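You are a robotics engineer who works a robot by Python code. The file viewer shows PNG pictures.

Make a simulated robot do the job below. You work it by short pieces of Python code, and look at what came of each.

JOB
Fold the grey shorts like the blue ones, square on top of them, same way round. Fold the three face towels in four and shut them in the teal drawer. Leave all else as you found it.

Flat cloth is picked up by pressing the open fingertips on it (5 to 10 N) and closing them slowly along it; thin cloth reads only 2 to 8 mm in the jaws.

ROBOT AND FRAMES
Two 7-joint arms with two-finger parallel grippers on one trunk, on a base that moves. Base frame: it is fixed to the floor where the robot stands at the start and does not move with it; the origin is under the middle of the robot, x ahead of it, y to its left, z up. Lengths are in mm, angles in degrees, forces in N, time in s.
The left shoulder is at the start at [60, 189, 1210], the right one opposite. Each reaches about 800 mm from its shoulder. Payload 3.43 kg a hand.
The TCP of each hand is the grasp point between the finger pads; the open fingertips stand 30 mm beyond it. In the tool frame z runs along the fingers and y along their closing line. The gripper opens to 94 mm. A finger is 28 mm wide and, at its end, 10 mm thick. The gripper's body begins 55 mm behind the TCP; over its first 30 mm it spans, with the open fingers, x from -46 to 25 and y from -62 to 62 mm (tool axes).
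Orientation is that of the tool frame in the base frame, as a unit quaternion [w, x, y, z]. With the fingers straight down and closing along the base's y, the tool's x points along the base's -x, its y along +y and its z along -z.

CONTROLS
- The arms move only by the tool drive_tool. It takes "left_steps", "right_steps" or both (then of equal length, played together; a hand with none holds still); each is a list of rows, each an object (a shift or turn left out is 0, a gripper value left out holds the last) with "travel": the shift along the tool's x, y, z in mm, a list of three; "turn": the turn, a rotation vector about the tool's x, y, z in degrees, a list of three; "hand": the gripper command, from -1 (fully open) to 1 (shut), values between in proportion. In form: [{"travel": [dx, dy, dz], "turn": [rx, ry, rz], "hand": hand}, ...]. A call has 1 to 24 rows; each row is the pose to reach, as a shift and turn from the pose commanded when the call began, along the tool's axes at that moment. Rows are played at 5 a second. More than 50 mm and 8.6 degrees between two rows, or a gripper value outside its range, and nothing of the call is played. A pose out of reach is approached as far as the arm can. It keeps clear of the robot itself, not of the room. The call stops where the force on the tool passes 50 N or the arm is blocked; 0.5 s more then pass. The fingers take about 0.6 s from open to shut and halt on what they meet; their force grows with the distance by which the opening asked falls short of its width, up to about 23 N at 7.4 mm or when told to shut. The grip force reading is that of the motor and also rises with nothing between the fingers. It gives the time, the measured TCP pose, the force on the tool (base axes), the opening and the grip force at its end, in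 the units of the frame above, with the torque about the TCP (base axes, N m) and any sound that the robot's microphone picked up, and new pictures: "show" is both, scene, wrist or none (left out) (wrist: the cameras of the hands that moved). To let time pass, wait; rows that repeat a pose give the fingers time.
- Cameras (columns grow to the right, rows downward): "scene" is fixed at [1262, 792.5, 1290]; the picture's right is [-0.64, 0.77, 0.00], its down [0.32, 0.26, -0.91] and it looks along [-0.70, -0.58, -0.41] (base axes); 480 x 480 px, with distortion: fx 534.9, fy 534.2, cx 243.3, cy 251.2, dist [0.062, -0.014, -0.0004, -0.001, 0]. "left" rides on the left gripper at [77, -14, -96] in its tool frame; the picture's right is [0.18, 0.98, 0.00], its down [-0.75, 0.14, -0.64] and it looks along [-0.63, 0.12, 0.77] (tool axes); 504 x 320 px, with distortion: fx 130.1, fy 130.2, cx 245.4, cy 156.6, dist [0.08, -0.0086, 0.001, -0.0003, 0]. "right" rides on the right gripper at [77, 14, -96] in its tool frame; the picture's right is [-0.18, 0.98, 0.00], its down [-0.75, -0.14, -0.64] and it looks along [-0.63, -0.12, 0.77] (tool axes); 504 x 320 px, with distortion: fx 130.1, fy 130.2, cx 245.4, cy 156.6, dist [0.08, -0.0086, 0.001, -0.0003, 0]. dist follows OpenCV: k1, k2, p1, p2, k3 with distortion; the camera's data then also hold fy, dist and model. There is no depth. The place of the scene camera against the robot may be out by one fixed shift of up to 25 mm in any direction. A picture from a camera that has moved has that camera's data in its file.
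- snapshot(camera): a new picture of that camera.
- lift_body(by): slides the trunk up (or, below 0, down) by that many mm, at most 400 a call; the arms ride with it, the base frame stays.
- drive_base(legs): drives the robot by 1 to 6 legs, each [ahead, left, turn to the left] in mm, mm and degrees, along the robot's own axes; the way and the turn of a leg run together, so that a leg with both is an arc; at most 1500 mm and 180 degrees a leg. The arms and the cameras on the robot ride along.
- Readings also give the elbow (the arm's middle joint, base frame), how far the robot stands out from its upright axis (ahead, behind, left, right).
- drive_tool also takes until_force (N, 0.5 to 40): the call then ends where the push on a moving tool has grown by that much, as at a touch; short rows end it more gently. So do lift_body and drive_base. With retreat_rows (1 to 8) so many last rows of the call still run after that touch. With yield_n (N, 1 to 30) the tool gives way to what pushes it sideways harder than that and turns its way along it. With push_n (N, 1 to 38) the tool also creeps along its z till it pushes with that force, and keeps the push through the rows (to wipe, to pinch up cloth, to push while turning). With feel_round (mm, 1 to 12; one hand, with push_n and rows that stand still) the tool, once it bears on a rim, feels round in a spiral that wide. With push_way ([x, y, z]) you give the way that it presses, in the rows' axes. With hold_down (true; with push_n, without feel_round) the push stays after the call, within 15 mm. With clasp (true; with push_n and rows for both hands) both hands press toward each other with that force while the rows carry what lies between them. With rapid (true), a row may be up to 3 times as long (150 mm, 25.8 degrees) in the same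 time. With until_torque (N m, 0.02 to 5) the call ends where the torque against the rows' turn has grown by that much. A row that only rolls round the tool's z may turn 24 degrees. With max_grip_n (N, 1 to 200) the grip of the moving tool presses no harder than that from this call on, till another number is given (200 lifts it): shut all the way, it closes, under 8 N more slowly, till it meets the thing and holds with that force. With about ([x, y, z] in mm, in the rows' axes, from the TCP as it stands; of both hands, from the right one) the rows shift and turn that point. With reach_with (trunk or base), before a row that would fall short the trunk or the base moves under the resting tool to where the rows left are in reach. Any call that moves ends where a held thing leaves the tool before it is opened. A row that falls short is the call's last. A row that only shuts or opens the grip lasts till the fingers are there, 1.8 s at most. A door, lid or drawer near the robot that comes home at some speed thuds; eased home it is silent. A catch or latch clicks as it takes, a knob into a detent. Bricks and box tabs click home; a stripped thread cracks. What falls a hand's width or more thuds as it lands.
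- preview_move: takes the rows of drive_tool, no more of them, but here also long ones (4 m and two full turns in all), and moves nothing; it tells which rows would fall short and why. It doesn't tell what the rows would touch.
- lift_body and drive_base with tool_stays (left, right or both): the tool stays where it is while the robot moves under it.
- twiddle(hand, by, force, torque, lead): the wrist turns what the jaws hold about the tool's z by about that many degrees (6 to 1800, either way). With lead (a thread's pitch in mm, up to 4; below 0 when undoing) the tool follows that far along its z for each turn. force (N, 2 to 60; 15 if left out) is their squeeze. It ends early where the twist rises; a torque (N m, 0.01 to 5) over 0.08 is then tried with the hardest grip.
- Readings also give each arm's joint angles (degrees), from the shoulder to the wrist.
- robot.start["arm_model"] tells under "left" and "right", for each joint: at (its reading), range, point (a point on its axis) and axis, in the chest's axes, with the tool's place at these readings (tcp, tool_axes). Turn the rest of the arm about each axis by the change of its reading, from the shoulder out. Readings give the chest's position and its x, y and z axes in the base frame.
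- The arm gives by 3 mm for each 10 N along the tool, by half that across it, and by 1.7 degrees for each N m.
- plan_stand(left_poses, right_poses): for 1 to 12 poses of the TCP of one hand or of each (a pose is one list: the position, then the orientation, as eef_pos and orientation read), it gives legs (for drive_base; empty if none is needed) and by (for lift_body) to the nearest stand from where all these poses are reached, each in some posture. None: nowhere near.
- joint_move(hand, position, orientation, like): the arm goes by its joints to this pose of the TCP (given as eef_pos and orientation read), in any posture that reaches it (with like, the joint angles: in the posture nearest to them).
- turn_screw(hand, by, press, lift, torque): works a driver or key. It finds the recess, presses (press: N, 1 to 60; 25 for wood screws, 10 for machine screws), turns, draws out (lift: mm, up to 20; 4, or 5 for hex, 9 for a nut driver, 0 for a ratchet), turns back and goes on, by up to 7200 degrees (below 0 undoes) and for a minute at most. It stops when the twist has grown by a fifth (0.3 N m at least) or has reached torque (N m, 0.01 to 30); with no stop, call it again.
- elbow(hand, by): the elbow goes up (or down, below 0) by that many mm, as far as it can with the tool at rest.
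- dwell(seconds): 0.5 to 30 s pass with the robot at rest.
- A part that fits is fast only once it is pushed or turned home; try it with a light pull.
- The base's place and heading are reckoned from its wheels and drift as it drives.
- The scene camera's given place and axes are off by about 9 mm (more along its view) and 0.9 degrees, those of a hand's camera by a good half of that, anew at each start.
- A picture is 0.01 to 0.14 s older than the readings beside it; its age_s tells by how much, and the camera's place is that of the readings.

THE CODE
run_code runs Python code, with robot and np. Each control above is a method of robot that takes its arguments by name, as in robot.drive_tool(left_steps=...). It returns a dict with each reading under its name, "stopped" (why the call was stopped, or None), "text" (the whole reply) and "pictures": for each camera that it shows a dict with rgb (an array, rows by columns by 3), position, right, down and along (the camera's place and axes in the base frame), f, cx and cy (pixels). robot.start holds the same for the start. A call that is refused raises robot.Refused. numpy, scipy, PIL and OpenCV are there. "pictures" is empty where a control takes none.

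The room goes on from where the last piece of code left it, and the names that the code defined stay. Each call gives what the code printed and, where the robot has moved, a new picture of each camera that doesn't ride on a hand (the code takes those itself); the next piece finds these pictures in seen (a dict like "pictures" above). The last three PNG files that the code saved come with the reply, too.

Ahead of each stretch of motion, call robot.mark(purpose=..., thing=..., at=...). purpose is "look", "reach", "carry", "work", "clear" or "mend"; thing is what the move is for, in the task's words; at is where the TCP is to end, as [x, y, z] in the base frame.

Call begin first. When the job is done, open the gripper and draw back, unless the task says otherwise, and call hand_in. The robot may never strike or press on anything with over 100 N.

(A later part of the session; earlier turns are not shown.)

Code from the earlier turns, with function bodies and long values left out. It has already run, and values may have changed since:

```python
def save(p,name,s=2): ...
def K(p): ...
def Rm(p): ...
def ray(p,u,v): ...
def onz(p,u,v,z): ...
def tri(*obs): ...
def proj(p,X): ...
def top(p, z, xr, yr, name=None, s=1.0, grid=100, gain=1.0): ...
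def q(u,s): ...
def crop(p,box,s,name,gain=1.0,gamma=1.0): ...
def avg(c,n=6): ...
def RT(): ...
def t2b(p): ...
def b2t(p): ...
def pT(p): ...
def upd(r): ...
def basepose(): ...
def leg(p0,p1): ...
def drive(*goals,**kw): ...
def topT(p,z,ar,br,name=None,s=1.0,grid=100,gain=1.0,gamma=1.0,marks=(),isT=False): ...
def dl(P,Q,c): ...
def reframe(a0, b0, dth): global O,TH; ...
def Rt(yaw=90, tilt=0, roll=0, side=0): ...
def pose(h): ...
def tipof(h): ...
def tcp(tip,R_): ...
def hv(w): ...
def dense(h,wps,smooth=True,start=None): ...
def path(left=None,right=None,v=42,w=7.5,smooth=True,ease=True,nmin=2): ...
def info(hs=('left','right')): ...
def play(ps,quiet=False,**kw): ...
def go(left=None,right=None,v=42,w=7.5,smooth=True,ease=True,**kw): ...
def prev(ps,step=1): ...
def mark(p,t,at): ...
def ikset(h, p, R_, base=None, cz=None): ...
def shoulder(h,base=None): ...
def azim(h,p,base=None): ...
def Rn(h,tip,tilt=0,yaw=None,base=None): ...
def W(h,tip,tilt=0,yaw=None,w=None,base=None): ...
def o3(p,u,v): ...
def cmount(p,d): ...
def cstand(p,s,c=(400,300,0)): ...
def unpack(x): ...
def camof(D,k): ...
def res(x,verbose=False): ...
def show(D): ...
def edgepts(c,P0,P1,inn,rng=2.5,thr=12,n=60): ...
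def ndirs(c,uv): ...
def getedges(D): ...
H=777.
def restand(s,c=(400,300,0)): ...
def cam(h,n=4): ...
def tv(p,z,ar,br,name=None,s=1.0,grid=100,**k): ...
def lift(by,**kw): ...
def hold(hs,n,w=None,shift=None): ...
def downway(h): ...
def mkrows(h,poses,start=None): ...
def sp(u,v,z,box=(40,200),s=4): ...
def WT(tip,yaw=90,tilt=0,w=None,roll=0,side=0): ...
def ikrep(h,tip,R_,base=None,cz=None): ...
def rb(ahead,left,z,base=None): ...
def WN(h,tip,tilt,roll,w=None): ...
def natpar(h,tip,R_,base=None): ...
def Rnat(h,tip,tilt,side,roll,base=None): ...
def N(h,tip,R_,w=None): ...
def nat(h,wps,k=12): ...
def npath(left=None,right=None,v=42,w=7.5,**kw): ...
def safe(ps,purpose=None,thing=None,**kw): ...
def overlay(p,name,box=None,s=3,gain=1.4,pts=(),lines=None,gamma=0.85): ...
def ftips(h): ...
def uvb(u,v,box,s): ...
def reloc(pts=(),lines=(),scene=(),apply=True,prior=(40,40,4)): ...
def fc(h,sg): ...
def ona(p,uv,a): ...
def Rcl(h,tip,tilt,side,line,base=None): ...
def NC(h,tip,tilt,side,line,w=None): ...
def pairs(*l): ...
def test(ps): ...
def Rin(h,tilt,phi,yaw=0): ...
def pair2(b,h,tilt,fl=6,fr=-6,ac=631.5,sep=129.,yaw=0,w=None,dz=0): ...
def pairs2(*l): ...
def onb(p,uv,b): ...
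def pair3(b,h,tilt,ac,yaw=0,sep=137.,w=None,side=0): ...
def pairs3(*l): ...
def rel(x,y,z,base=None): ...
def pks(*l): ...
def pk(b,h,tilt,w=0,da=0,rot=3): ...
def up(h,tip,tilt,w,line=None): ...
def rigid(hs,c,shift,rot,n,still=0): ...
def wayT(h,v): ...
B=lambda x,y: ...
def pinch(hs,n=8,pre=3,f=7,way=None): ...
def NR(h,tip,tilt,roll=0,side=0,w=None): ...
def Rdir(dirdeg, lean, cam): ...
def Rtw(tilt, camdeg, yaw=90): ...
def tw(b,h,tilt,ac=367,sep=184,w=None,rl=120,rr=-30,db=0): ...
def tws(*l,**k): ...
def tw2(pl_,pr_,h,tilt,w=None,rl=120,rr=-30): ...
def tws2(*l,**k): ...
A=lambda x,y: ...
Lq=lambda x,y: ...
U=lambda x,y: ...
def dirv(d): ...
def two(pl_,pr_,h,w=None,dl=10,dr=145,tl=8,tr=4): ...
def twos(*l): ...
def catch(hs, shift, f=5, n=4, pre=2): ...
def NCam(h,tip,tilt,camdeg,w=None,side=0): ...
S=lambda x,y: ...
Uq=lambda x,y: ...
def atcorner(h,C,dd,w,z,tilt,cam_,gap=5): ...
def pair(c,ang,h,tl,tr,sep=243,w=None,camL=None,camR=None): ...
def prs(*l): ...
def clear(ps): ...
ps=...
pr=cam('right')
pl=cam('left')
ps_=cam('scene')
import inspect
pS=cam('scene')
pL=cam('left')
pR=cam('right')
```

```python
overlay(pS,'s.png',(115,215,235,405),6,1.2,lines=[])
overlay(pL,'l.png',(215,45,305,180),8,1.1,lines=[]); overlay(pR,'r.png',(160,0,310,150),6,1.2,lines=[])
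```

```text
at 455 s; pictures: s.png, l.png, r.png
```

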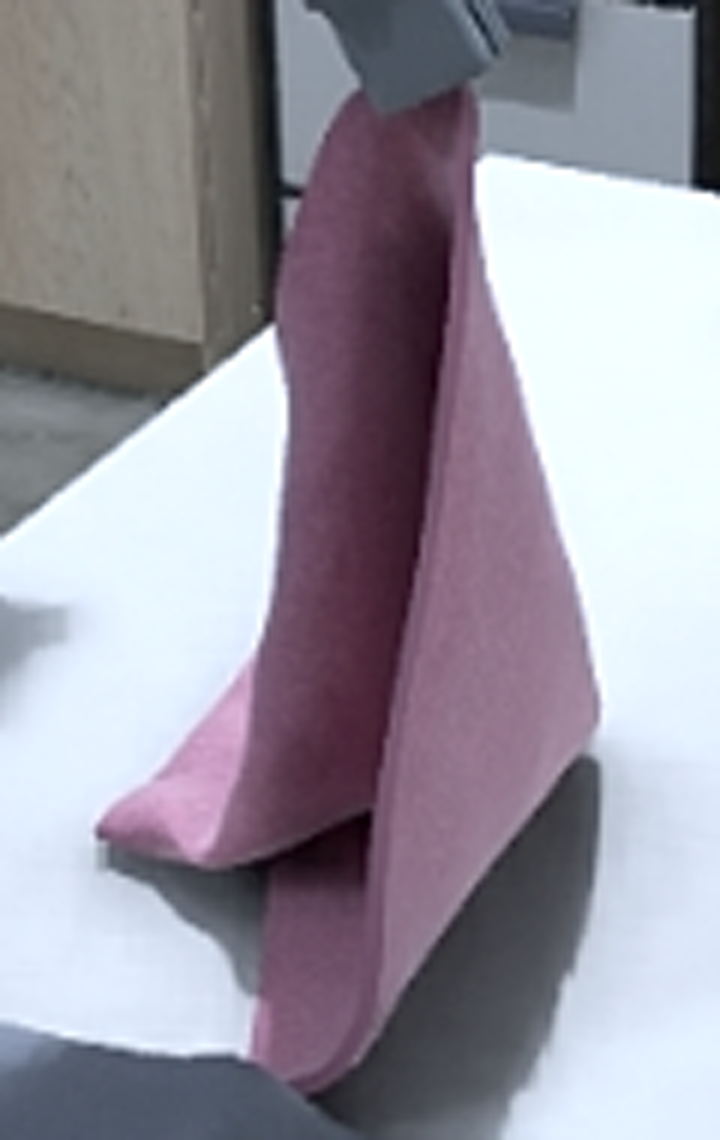

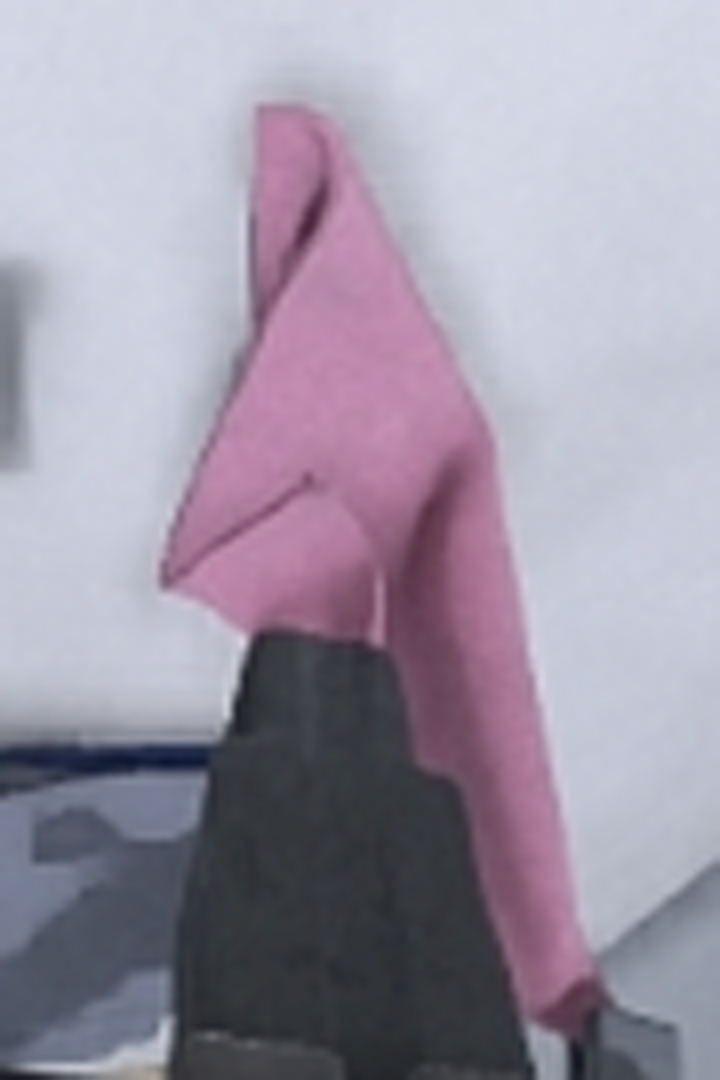

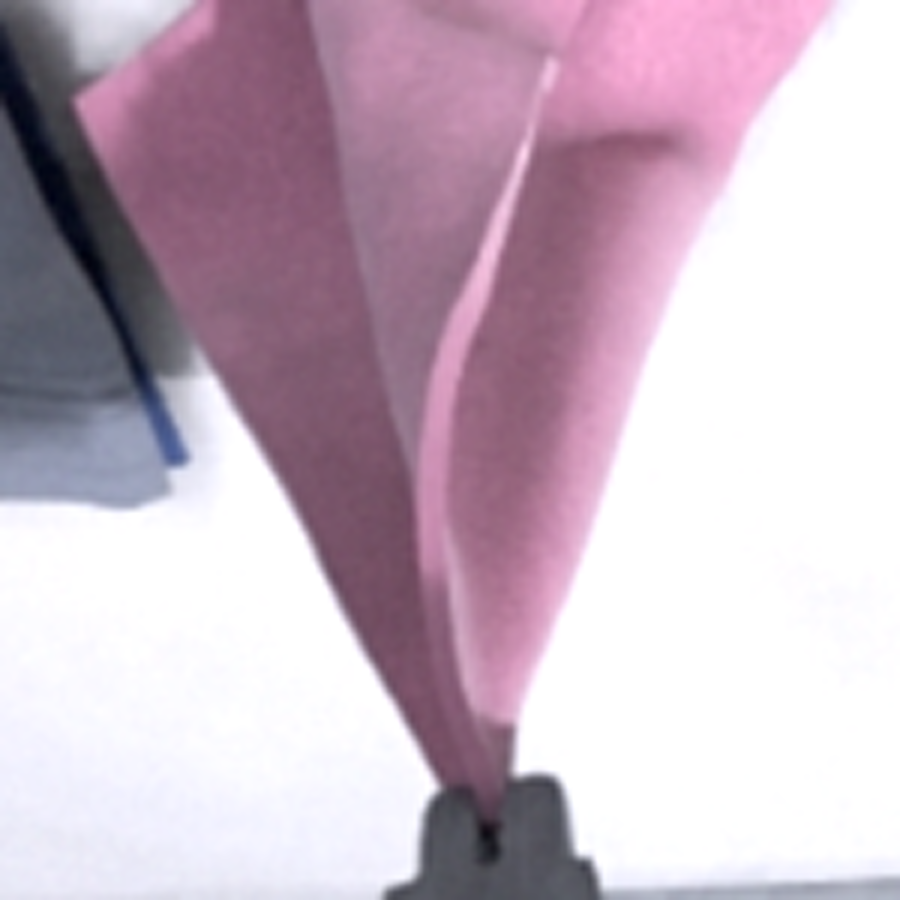

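```python
bS=(115,215,235,405); bL=(215,45,305,180); bR=(160,0,310,150)
print('D',tri((pS,*uvb(98,833,bS,6)),(pL,*uvb(165,585,bL,8))))
print('kink',tri((pS,*uvb(215,860,bS,6)),(pL,*uvb(312,480,bL,8)),(pR,*uvb(552,58,bR,6))))
print('E',tri((pS,*uvb(255,1050,bS,6)),(pR,*uvb(75,100,bR,6))), onz(pR,*uvb(75,100,bR,6),H+4))
for z in (H+4,H+20): print('F',onz(pL,*uvb(260,105,bL,8),z), onz(pL,*uvb(320,110,bL,8),z), onz(pL,*uvb(490,440,bL,8),z), onz(pS,*uvb(598,725,bS,6),z))
tv(pL,H+4,(200,600),(-50,350),'t.png',2.0,50,gain=1.1)
```

```text
D (array([460.2, 121.9, 785. ]), [4.0, 4.0])
kink (array([421.7, 170.7, 777.2]), [37.2, 14.5, 28.0])
E (array([531.9, 204.9, 793.2]), [1.3, 1.3]) [536.32820268 208.94180722 781.        ]
F [300.11789117  95.97720102 781.        ] [296.01251434 113.53640593 781.        ] [372.80406853 237.07531606 781.        ] [359.77131931 213.56746839 781.        ]
F [295.48231358  87.87691777 797.        ] [291.58469488 104.54751546 797.        ] [364.49010899 221.83457256 797.        ] [381.97527514 223.88833488 797.        ]
at 455 s; pictures: t.png
```

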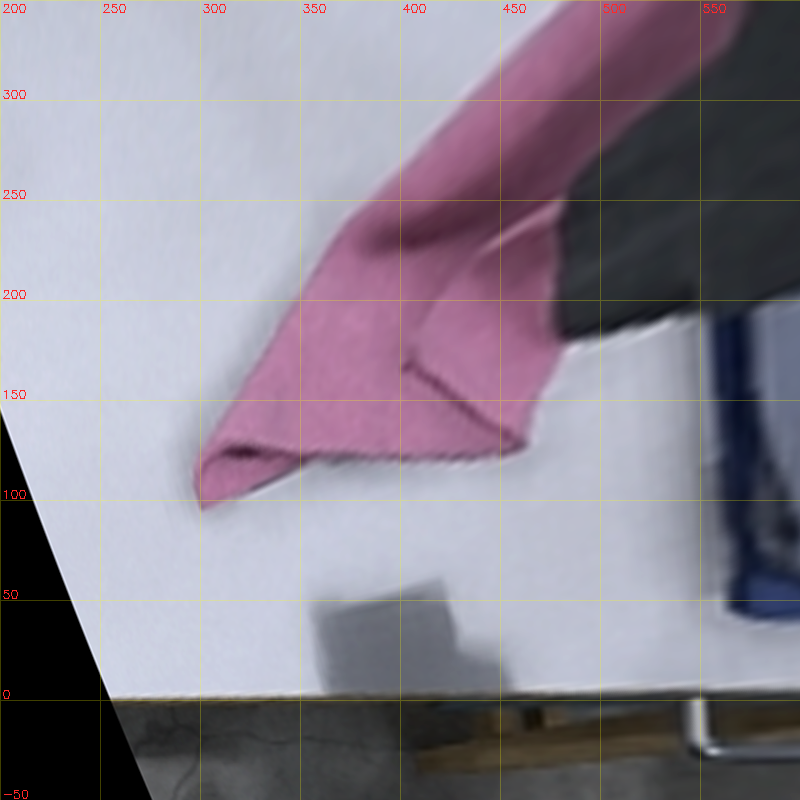

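```python
o,d=ray(pS,*uvb(215,860,bS,6)); K=[o+d*(z-o[2])/d[2] for z in (780,790,800,810,820,830,840)]
print(np.round(K))
o,d=ray(pS,*uvb(250,660,bS,6)); K2=[o+d*(z-o[2])/d[2] for z in (780,790,800,810,820,830,840)]
print(np.round(K2))
overlay(pL,'l.png',bL,8,1.1,pts=K+K2,lines=[]); overlay(pR,'r.png',(160,0,310,150),6,1.2,pts=K,lines=[])
```

```text
[[455. 149. 780.]
 [467. 156. 790.]
 [479. 164. 800.]
 [491. 172. 810.]
 [503. 180. 820.]
 [515. 187. 830.]
 [527. 195. 840.]]
Traceback (most recent call last):
  File "code177", line 3, in <module>
    o,d=ray(pS,*uvb(250,660,bS,6)); K2=[o+d*(z-o[2])/d[2] for z in (780,790,800,810,820,830,840)]
        ~~~^^^^^^^^^^^^^^^^^^^^^^^
  File "code2", line 6, in ray
    q=cv2.undistortPointsIter(np.array([[[u,v]]],float),K(p),np.array(p['dist'],float),None,None,(cv2.TERM_CRITERIA_COUNT|cv2.TERM_CRITERIA_EPS,100,1e-9))[0,0]
                                                        ~^^^
TypeError: 'list' object is not callable
at 455 s; pictures: none, as the robot has not moved
```

```python
KK=K
def K(p): return np.array([[p['f'],0,p['cx']],[0,p['fy'],p['cy']],[0,0,1.]])
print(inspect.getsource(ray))
o,d=ray(pS,*uvb(250,660,bS,6)); K2=[o+d*(z-o[2])/d[2] for z in (780,790,800,810,820,830,840)]
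print(np.round(K2))
overlay(pL,'l.png',bL,8,1.1,pts=KK+K2,lines=[]); overlay(pR,'r.png',(160,0,310,150),6,1.2,pts=KK,lines=[])
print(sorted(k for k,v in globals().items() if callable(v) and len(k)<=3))
```

```text
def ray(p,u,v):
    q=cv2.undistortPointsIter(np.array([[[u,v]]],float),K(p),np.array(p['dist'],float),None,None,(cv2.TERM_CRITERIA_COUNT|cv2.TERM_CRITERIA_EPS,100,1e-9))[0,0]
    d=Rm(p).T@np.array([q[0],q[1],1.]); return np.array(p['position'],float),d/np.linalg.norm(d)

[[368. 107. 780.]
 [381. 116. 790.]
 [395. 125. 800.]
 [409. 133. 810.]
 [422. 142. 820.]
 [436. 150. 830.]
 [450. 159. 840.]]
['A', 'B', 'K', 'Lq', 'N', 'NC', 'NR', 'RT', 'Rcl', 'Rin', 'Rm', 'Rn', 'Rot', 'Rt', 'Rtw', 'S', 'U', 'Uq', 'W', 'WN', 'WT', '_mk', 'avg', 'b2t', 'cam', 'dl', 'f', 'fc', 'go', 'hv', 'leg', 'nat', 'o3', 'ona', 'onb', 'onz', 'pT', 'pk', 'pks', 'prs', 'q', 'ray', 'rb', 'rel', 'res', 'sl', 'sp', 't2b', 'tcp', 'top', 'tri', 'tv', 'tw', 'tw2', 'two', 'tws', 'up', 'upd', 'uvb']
at 455 s; pictures: l.png, r.png
```

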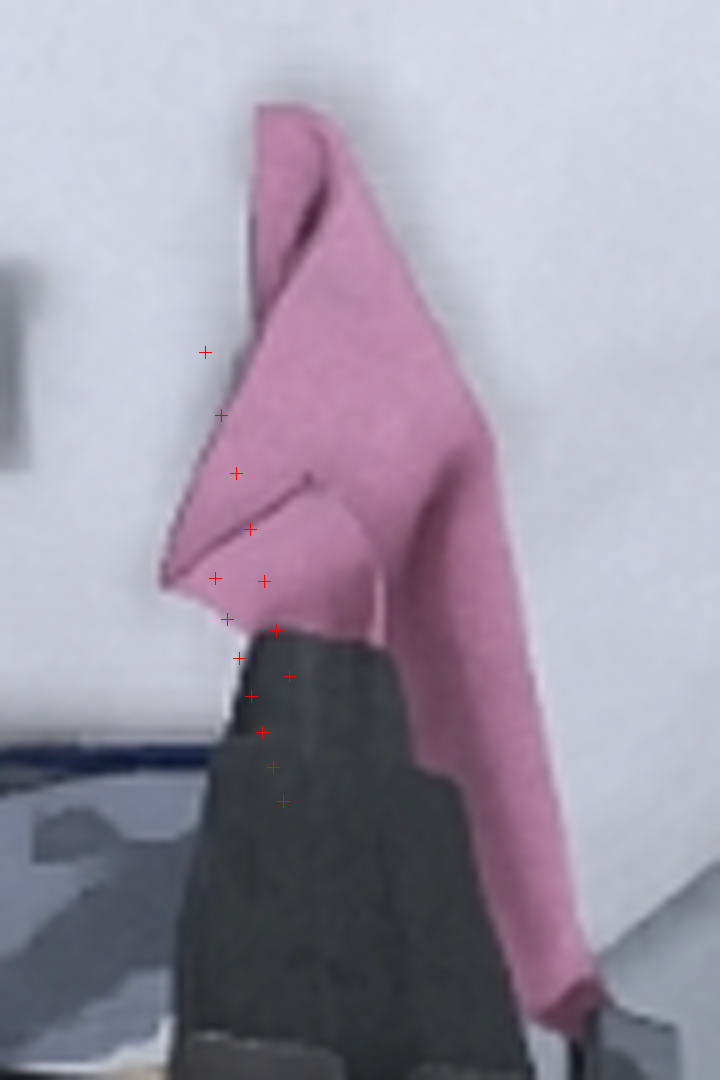

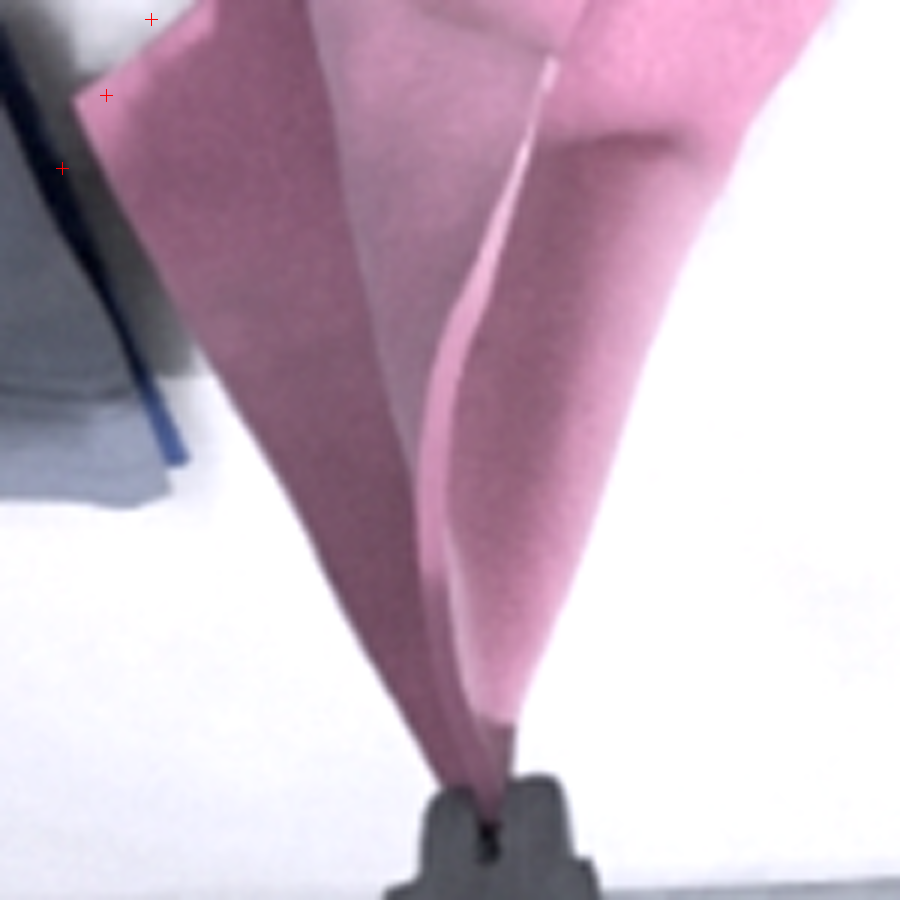

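```python
P1,e=tri((pL,*uvb(312,480,bL,8)),(pR,*uvb(552,58,bR,6))); print(P1,e, np.linalg.norm(P1-tipof('right')))
P2,e=tri((pL,*uvb(490,440,bL,8)),(pR,*uvb(730,165,bR,6))); print(P2,e)
Dp=np.array([460,122,785.]); Ep=np.array([532,205,793.]); Fp=np.array([300,96,781.])
print(np.linalg.norm(Dp-tipof('right')),np.linalg.norm(Ep-tipof('right')),np.linalg.norm(P1-Dp))
overlay(pS,'s.png',bS,6,1.2,lines=[],pts=[P1,P2,Dp,Ep,Fp])
overlay(pR,'r.png',(160,0,310,150),6,1.2,pts=[P1,P2,Dp,Ep,Fp],lines=[])
```

```text
[413.2 194.2 762.2] [10.3, 10.3] 242.59789126317253
[361.4 210.4 804.4] [3.6, 3.6]
237.40553496641448 229.8429219018336 89.01078586328737
at 455 s; pictures: s.png, r.png
```

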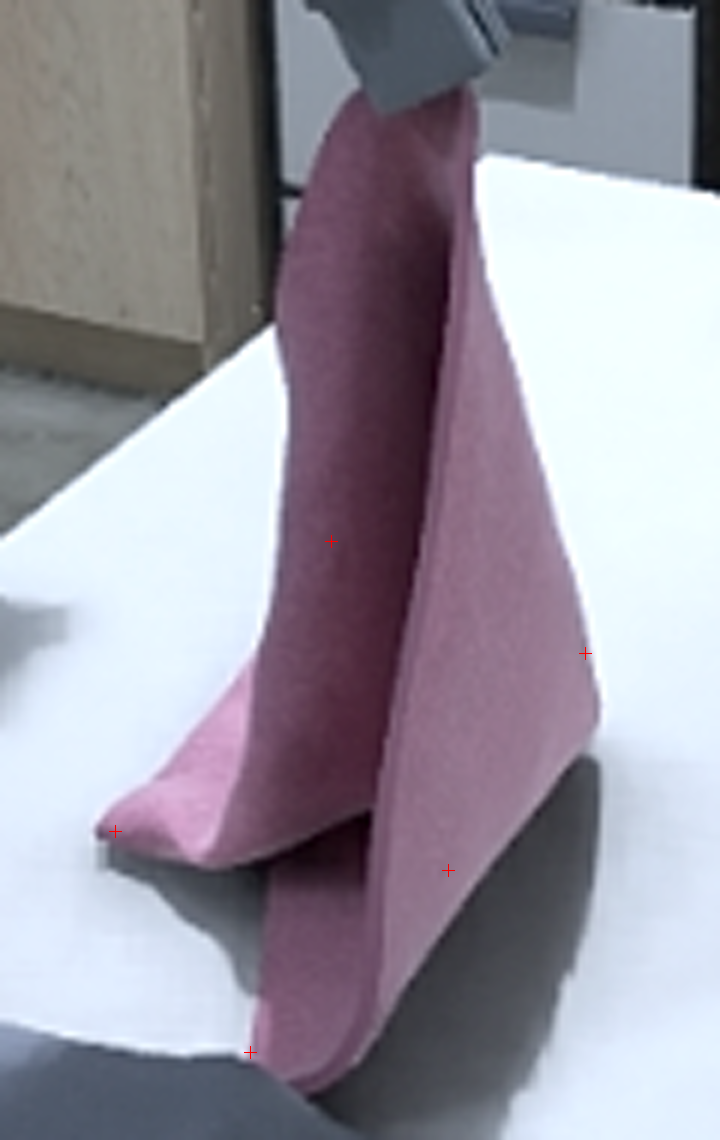

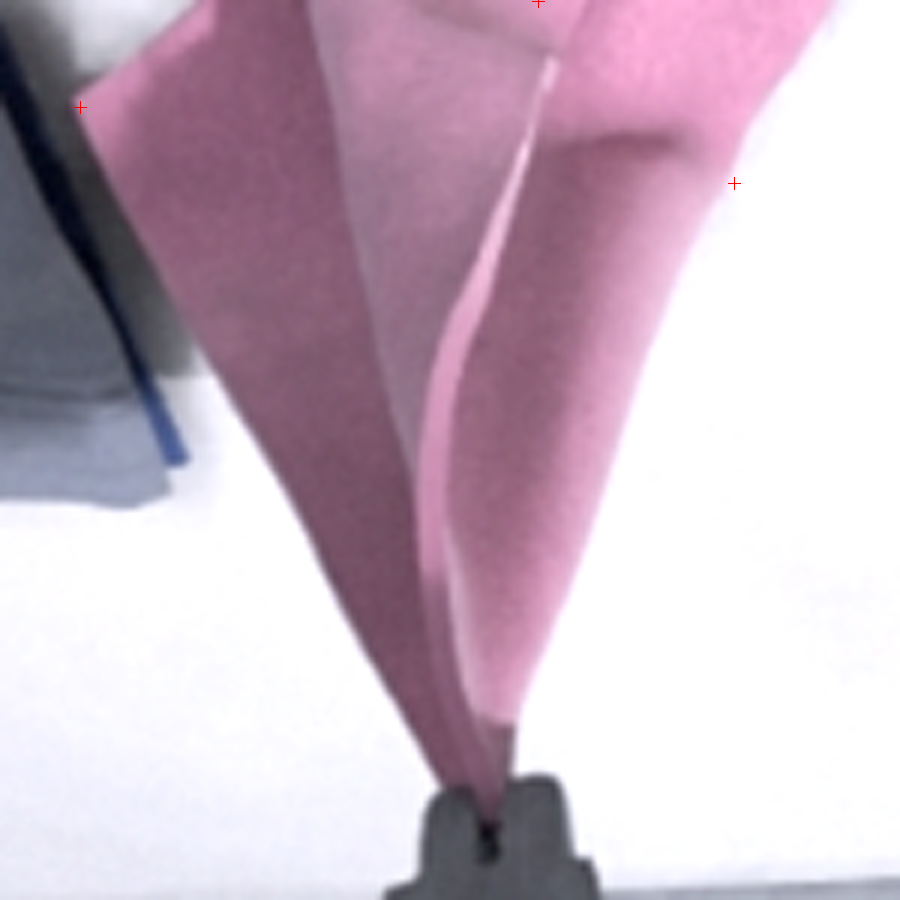

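```python
print(natpar('left',tipof('left'),pose('left')[1]),natpar('right',tipof('right'),pose('right')[1]))
tr_,sr_,rr_=natpar('right',tipof('right'),pose('right')[1])
ps=npath([NR('left',(305,60,900),42,0,-12,44)],[NR('right',(425,214,1078),tr_+6,rr_,sr_)],v=26,w=8)
print(clear(ps)); safe(ps,'mend','pink face towel'); 
pS=cam('scene'); pL=cam('left'); pR=cam('right')
overlay(pS,'s.png',(90,160,260,410),4,1.2,lines=[])
overlay(pL,'l.png',(130,0,380,220),4,1.2,lines=[]); overlay(pR,'r.png',(140,0,340,150),5,1.2,lines=[])
```

```text
(np.float64(26.922131421832294), np.float64(-0.025744245981538936), np.float64(54.61877310635916)) (np.float64(27.79925762450346), np.float64(0.15716711010127682), np.float64(-2.0577404961830954))
231.09791038574647
rows 9 t 457.5 stopped None ["left joints allow a turn about the tool's z of: [180.0, -170.0]", "right joints allow a turn about the tool's z of: [330.0, -330.0]"] chest z 1299.2
left tip [303.8  58.7 901.2] z [ 0.44  0.53 -0.73] F [0.2 0.4 0.3] w 44.3 g 0.0 J [-11, 55, 40, 100, -24, -57, 4]
right tip [ 424.9  213.  1078.3] z [-0.11  0.55 -0.83] F [-1.4 -0.6  0.2] w 2.5 g 22.6 J [-12, 32, 25, 93, 0, -4, -2]
at 458 s; pictures: scene, s.png, l.png, r.png
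```

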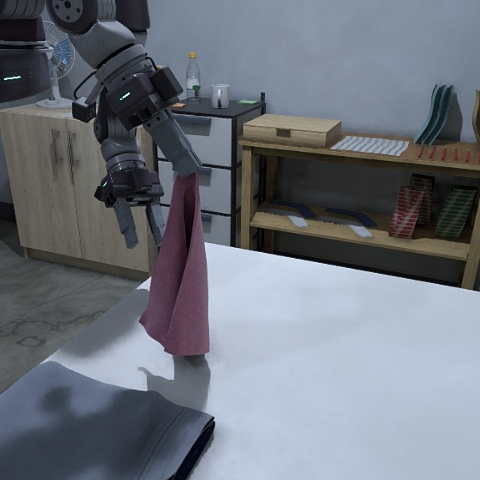

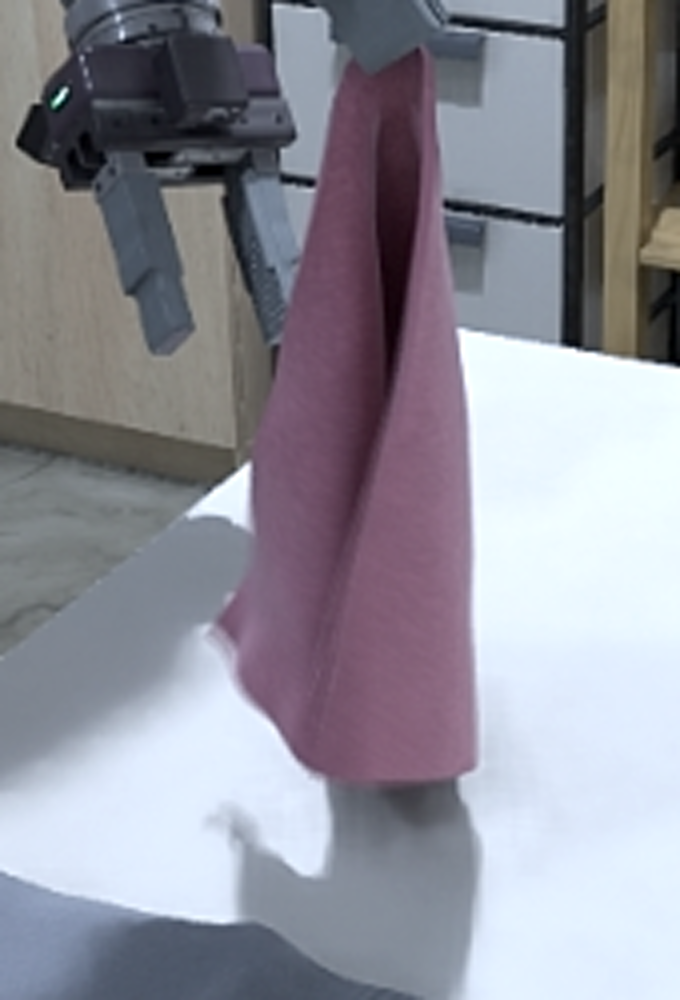

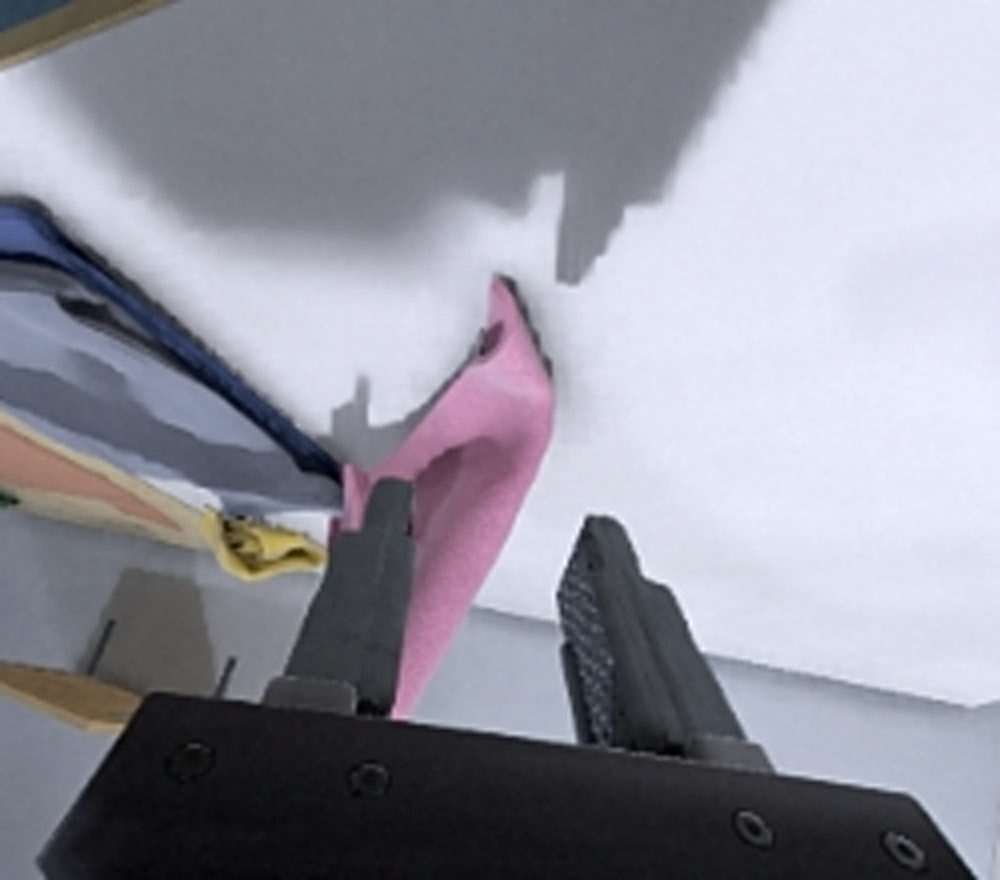

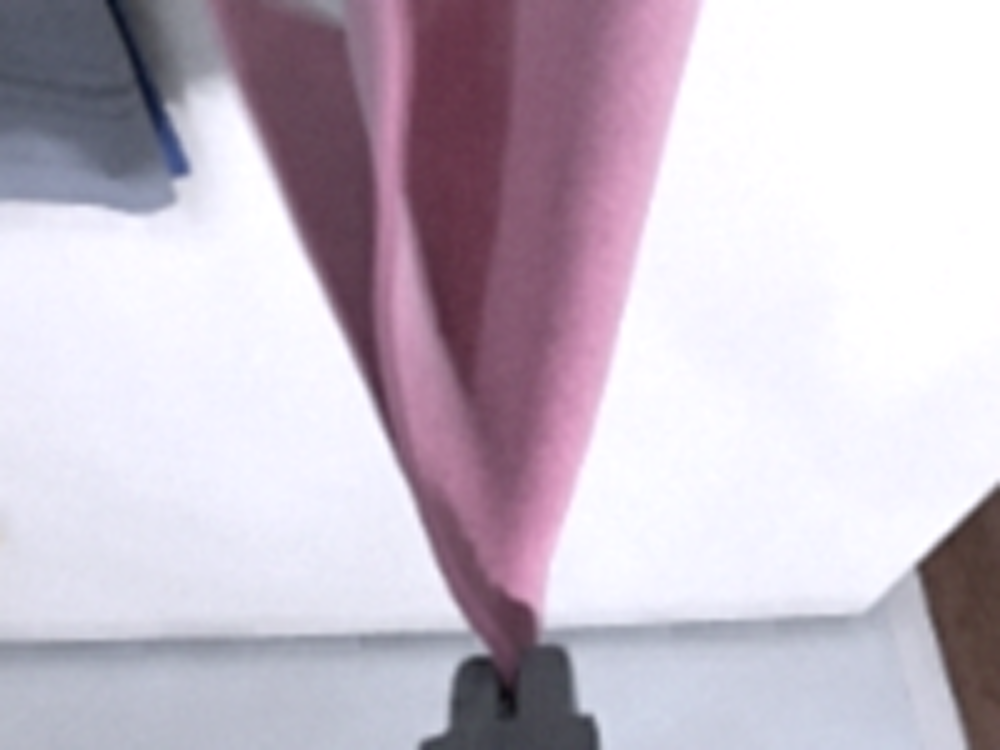

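```python
pS=cam('scene'); pL=cam('left'); pR=cam('right')
bS=(125,270,215,375); bL=(195,55,285,165)
overlay(pS,'s.png',bS,9,1.3,lines=[]); overlay(pL,'l.png',bL,9,1.1,lines=[])
```

```text
at 461 s; pictures: s.png, l.png
```

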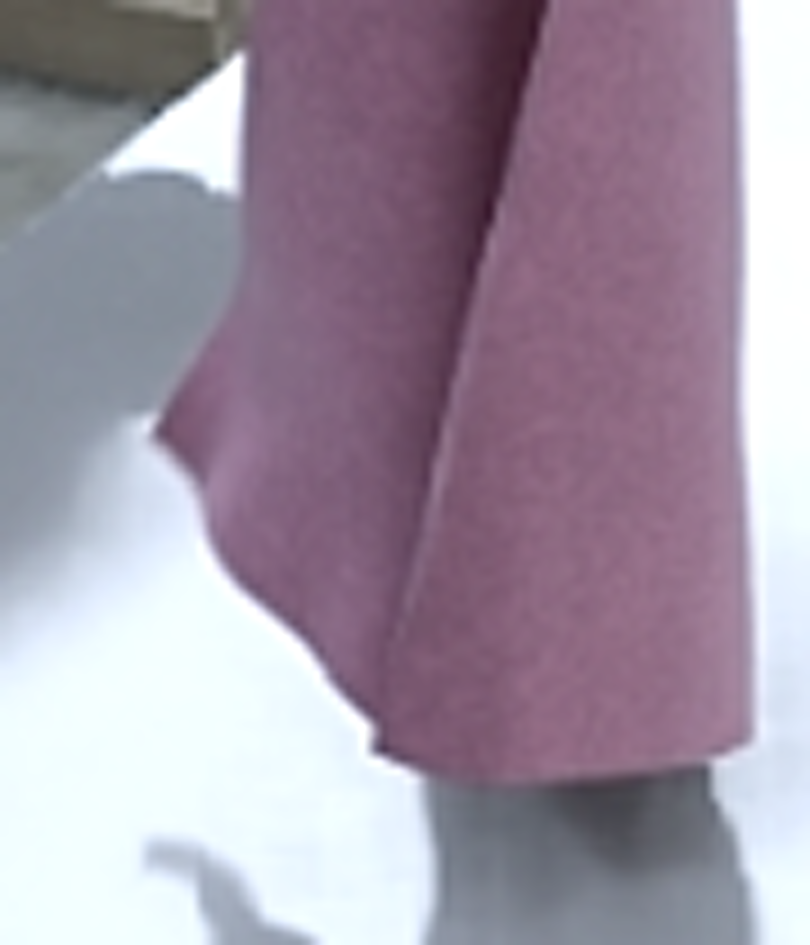

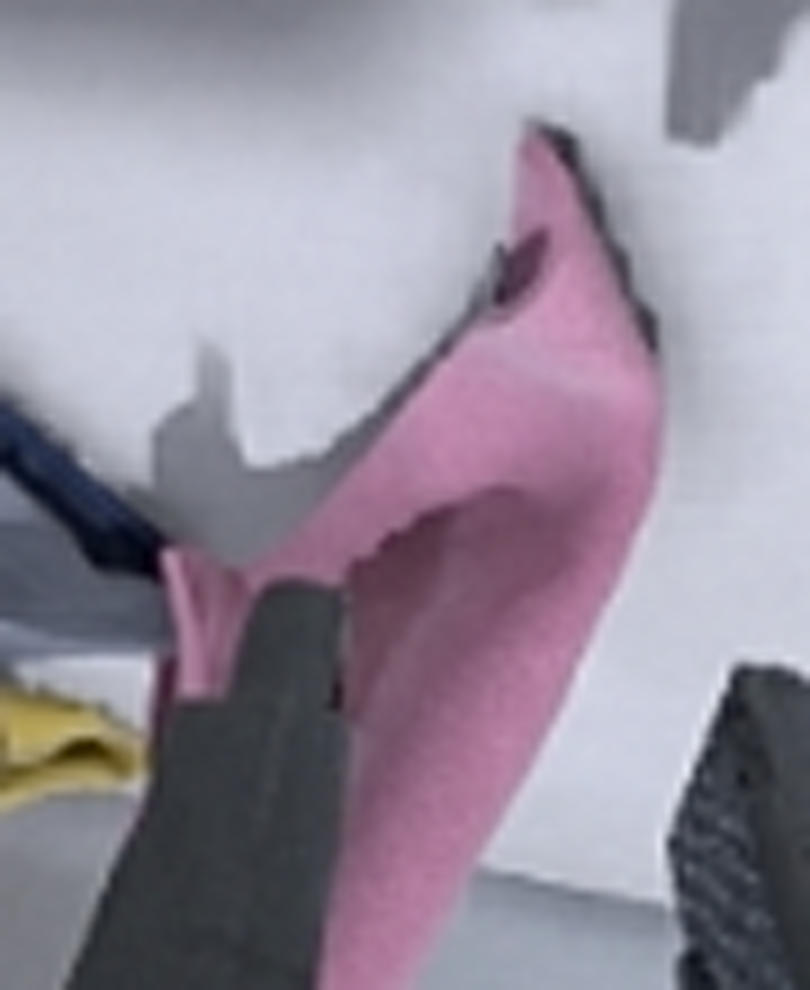

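```python
Dp,e=tri((pS,*uvb(153,435,bS,9)),(pL,*uvb(168,548,bL,9))); print(Dp,e,np.linalg.norm(Dp-tipof('right')))
print(pL['position'])
# edge points along scene outline: intersect with left-picture edge
for uv,uvl in [((200,365),(180,620)),((240,295),(190,690)),((205,500),(240,575)),((225,570),(250,575)),((310,655),(300,520))]:
    print(uv,tri((pS,*uvb(*uv,bS,9)),(pL,*uvb(*uvl,bL,9))))
print('shadow',onz(pS,*uvb(145,850,bS,9),H),onz(pL,*uvb(208,340,bL,9),H))
tv(pS,H,(380,600),(100,320),'t.png',3.5,50,gain=1.2); tv(pL,H,(330,600),(70,320),'t2.png',3.5,50,gain=1.2)
```

```text
[440.2 132.  841.6] [4.1, 4.1] 250.63931578582765
[243.16706498 -68.93638483 946.2147741 ]
(200, 365) (array([436.6, 139.7, 855.5]), [4.0, 4.0])
(240, 295) (array([433.4, 146.6, 869.5]), [4.3, 4.3])
(205, 500) (array([438.4, 147.5, 834.8]), [10.4, 10.4])
(225, 570) (array([445.8, 157.3, 828.6]), [12.1, 12.1])
(310, 655) (array([439.7, 166.3, 808.9]), [9.4, 9.4])
shadow [470.83491217 140.87403766 777.        ] [460.47531631 149.2378605  777.        ]
at 461 s; pictures: t.png, t2.png
```

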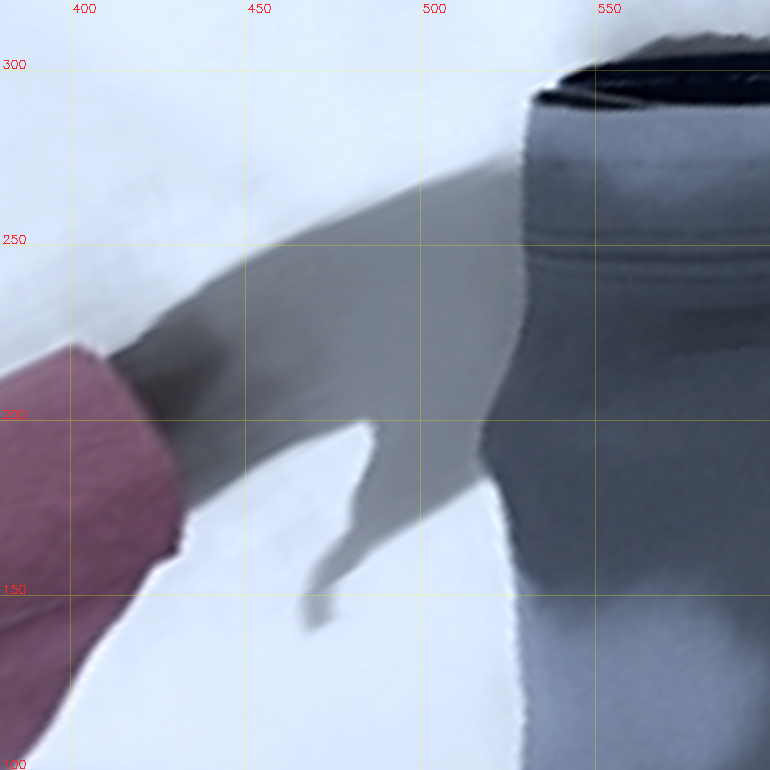

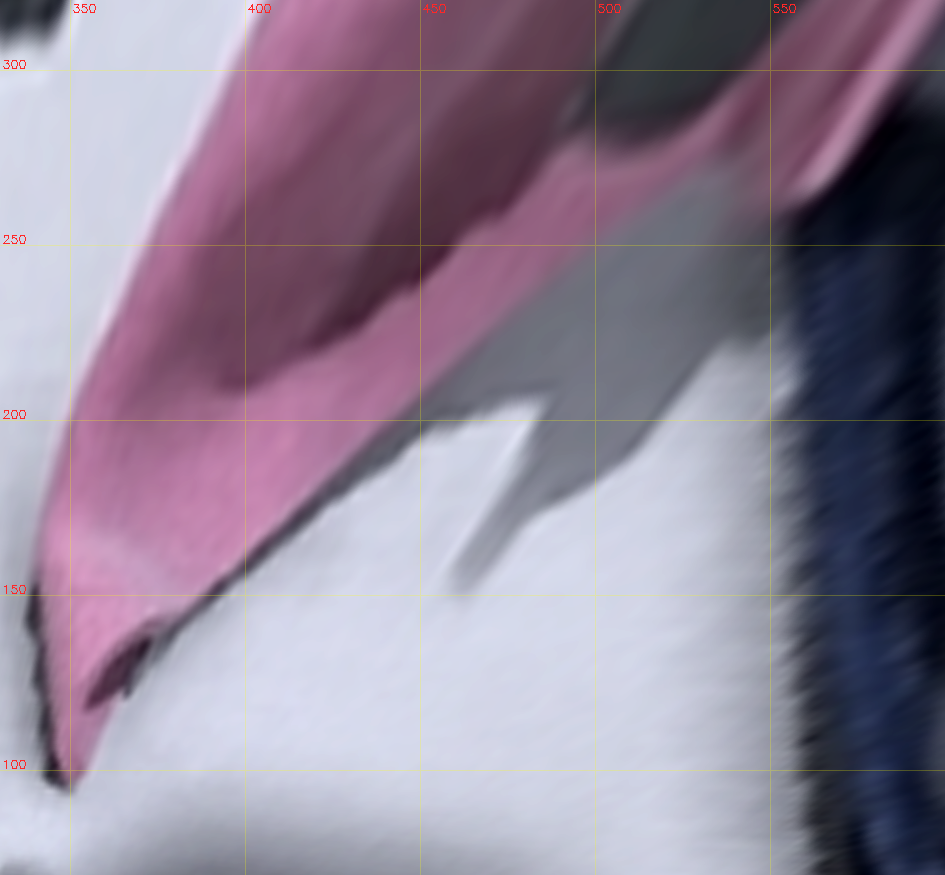

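```python
tg=np.array([440,157,840.]); 
Rg=Rnat('left',tg,50,12,0); zg=Rg.apply([0,0,1]); print(zg.round(2),Rg.apply([0,1,0]).round(2))
ps=npath([N('left',tg-zg*55,Rg,42)],None,v=36,w=8)
safe(ps,'mend','pink face towel')
pS=cam('scene'); pL=cam('left')
bS=(105,220,215,375); bL=(180,60,310,200)
overlay(pS,'s.png',bS,6,1.3,lines=[],pts=[Dp,tg]); overlay(pL,'l.png',bL,7,1.1,lines=[],pts=[Dp,tg])
```

```text
[ 0.22  0.75 -0.63] [-0.92  0.38  0.13]
rows 5 t 463.5 stopped None ["left joints allow a turn about the tool's z of: [160.0, -180.0]"] chest z 1299.1
left tip [427.8 116.4 874.1] z [ 0.22  0.75 -0.63] F [-0.3 -0.   0.5] w 41.3 g 0.1 J [-42, 69, 31, 79, 26, -51, -10]
at 464 s; pictures: scene, s.png, l.png
```

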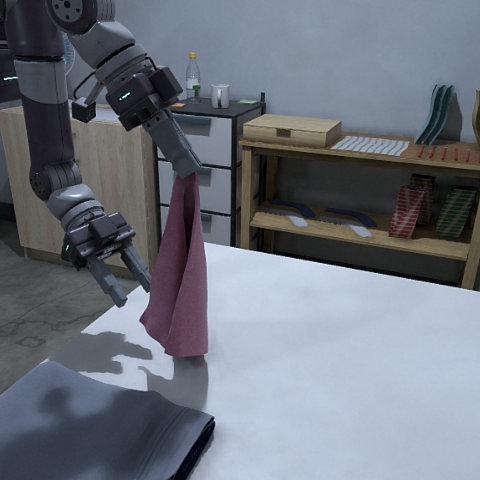

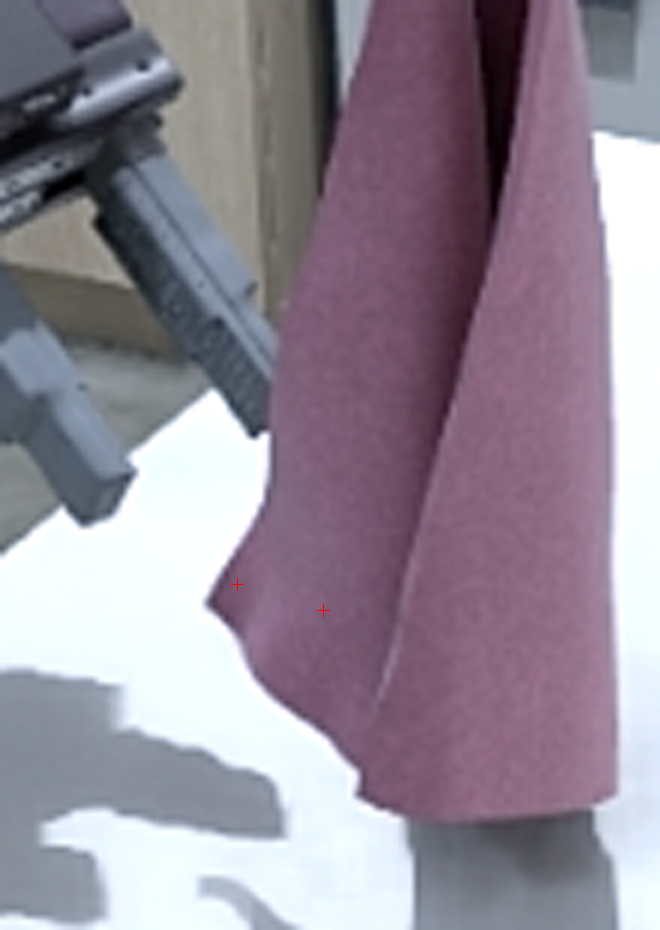

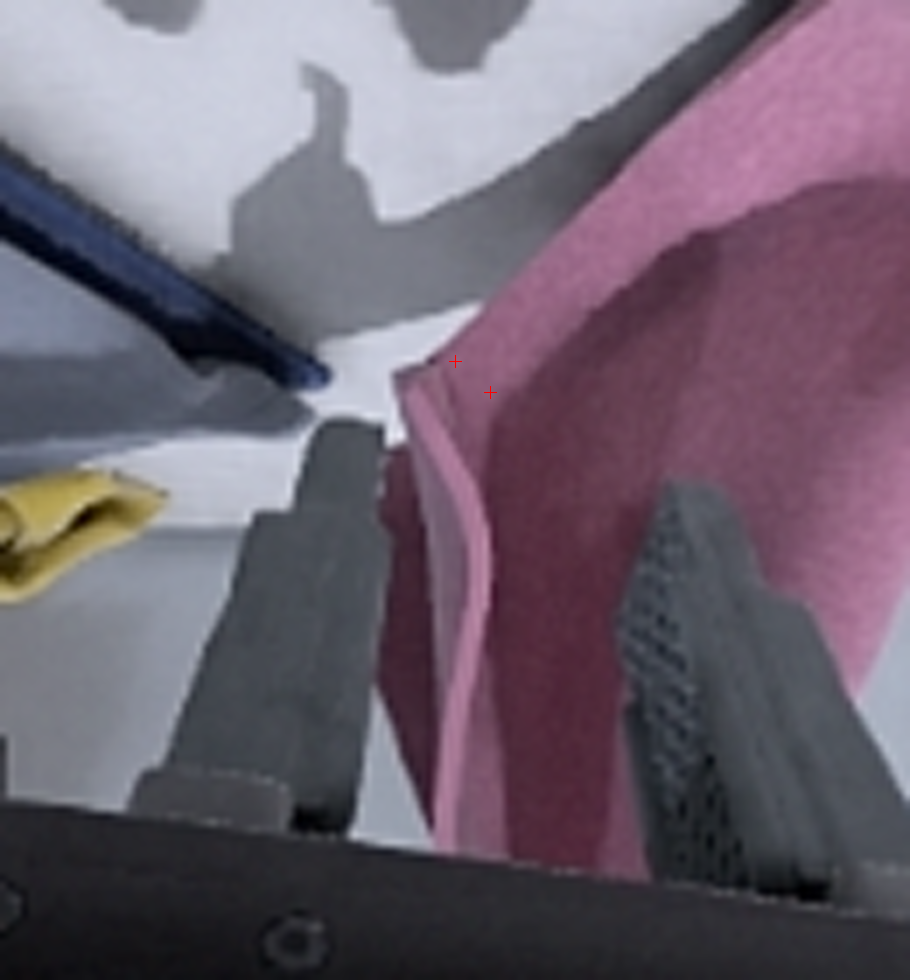

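```python
Dp,e=tri((pS,*uvb(207,603,bS,6)),(pL,*uvb(396,375,bL,7))); print(Dp,e)
for uv,uvl in [((240,550),(455,470)),((268,500),(480,540)),((278,380),(470,640)),((240,650),(440,365))]:
    print(uv,tri((pS,*uvb(*uv,bS,6)),(pL,*uvb(*uvl,bL,7))))
p_,R_=pose('left'); print('in tool',R_.inv().apply(Dp-tipof('left')))
overlay(pS,'s.png',bS,6,1.3,lines=[],pts=ftips('left'))
```

```text
[451.7 131.2 843. ] [0.9, 0.9]
(240, 550) (array([443.7, 137.9, 857.6]), [2.7, 2.7])
(268, 500) (array([439.3, 143.4, 870.4]), [1.9, 1.9])
(278, 380) (array([435.7, 141.8, 895.2]), [5.3, 5.3])
(240, 650) (array([450.6, 142.9, 835. ]), [5.0, 5.0])
in tool [  7.63083583 -20.44430647  35.78148253]
at 464 s; pictures: s.png
```

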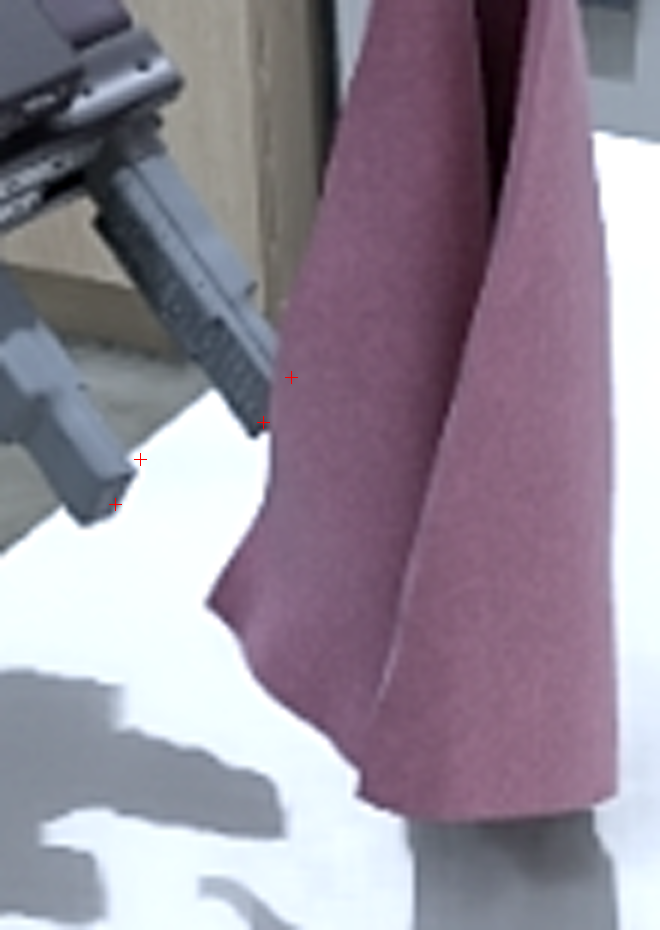

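```python
p_,R_=pose('left')
rows=[([0,-10,8],46),([-1,-15,26],46),([-2,-14,44],44),([-3,-13,56],36),([-3,-12,58],24),([-3,-12,58.3],12),([-3,-12,58.5],0)]
ps={'left':[(p_+R_.apply(s),R_,hv(w)) for s,w in rows]}
safe(ps,'mend','pink face towel')
pS=cam('scene'); pL=cam('left')
overlay(pS,'s.png',bS,6,1.3,lines=[]); overlay(pL,'l.png',bL,7,1.1,lines=[])
```

```text
rows 7 t 466.8 stopped None ["left joints allow a turn about the tool's z of: [150.0, -190.0]"] chest z 1299.1
left tip [452.7 157.3 837.9] z [ 0.21  0.75 -0.63] F [-0.2 -0.   0.7] w 3.1 g 23.0 J [-40, 82, 24, 64, 29, -42, -16]
at 467 s; pictures: scene, s.png, l.png
```

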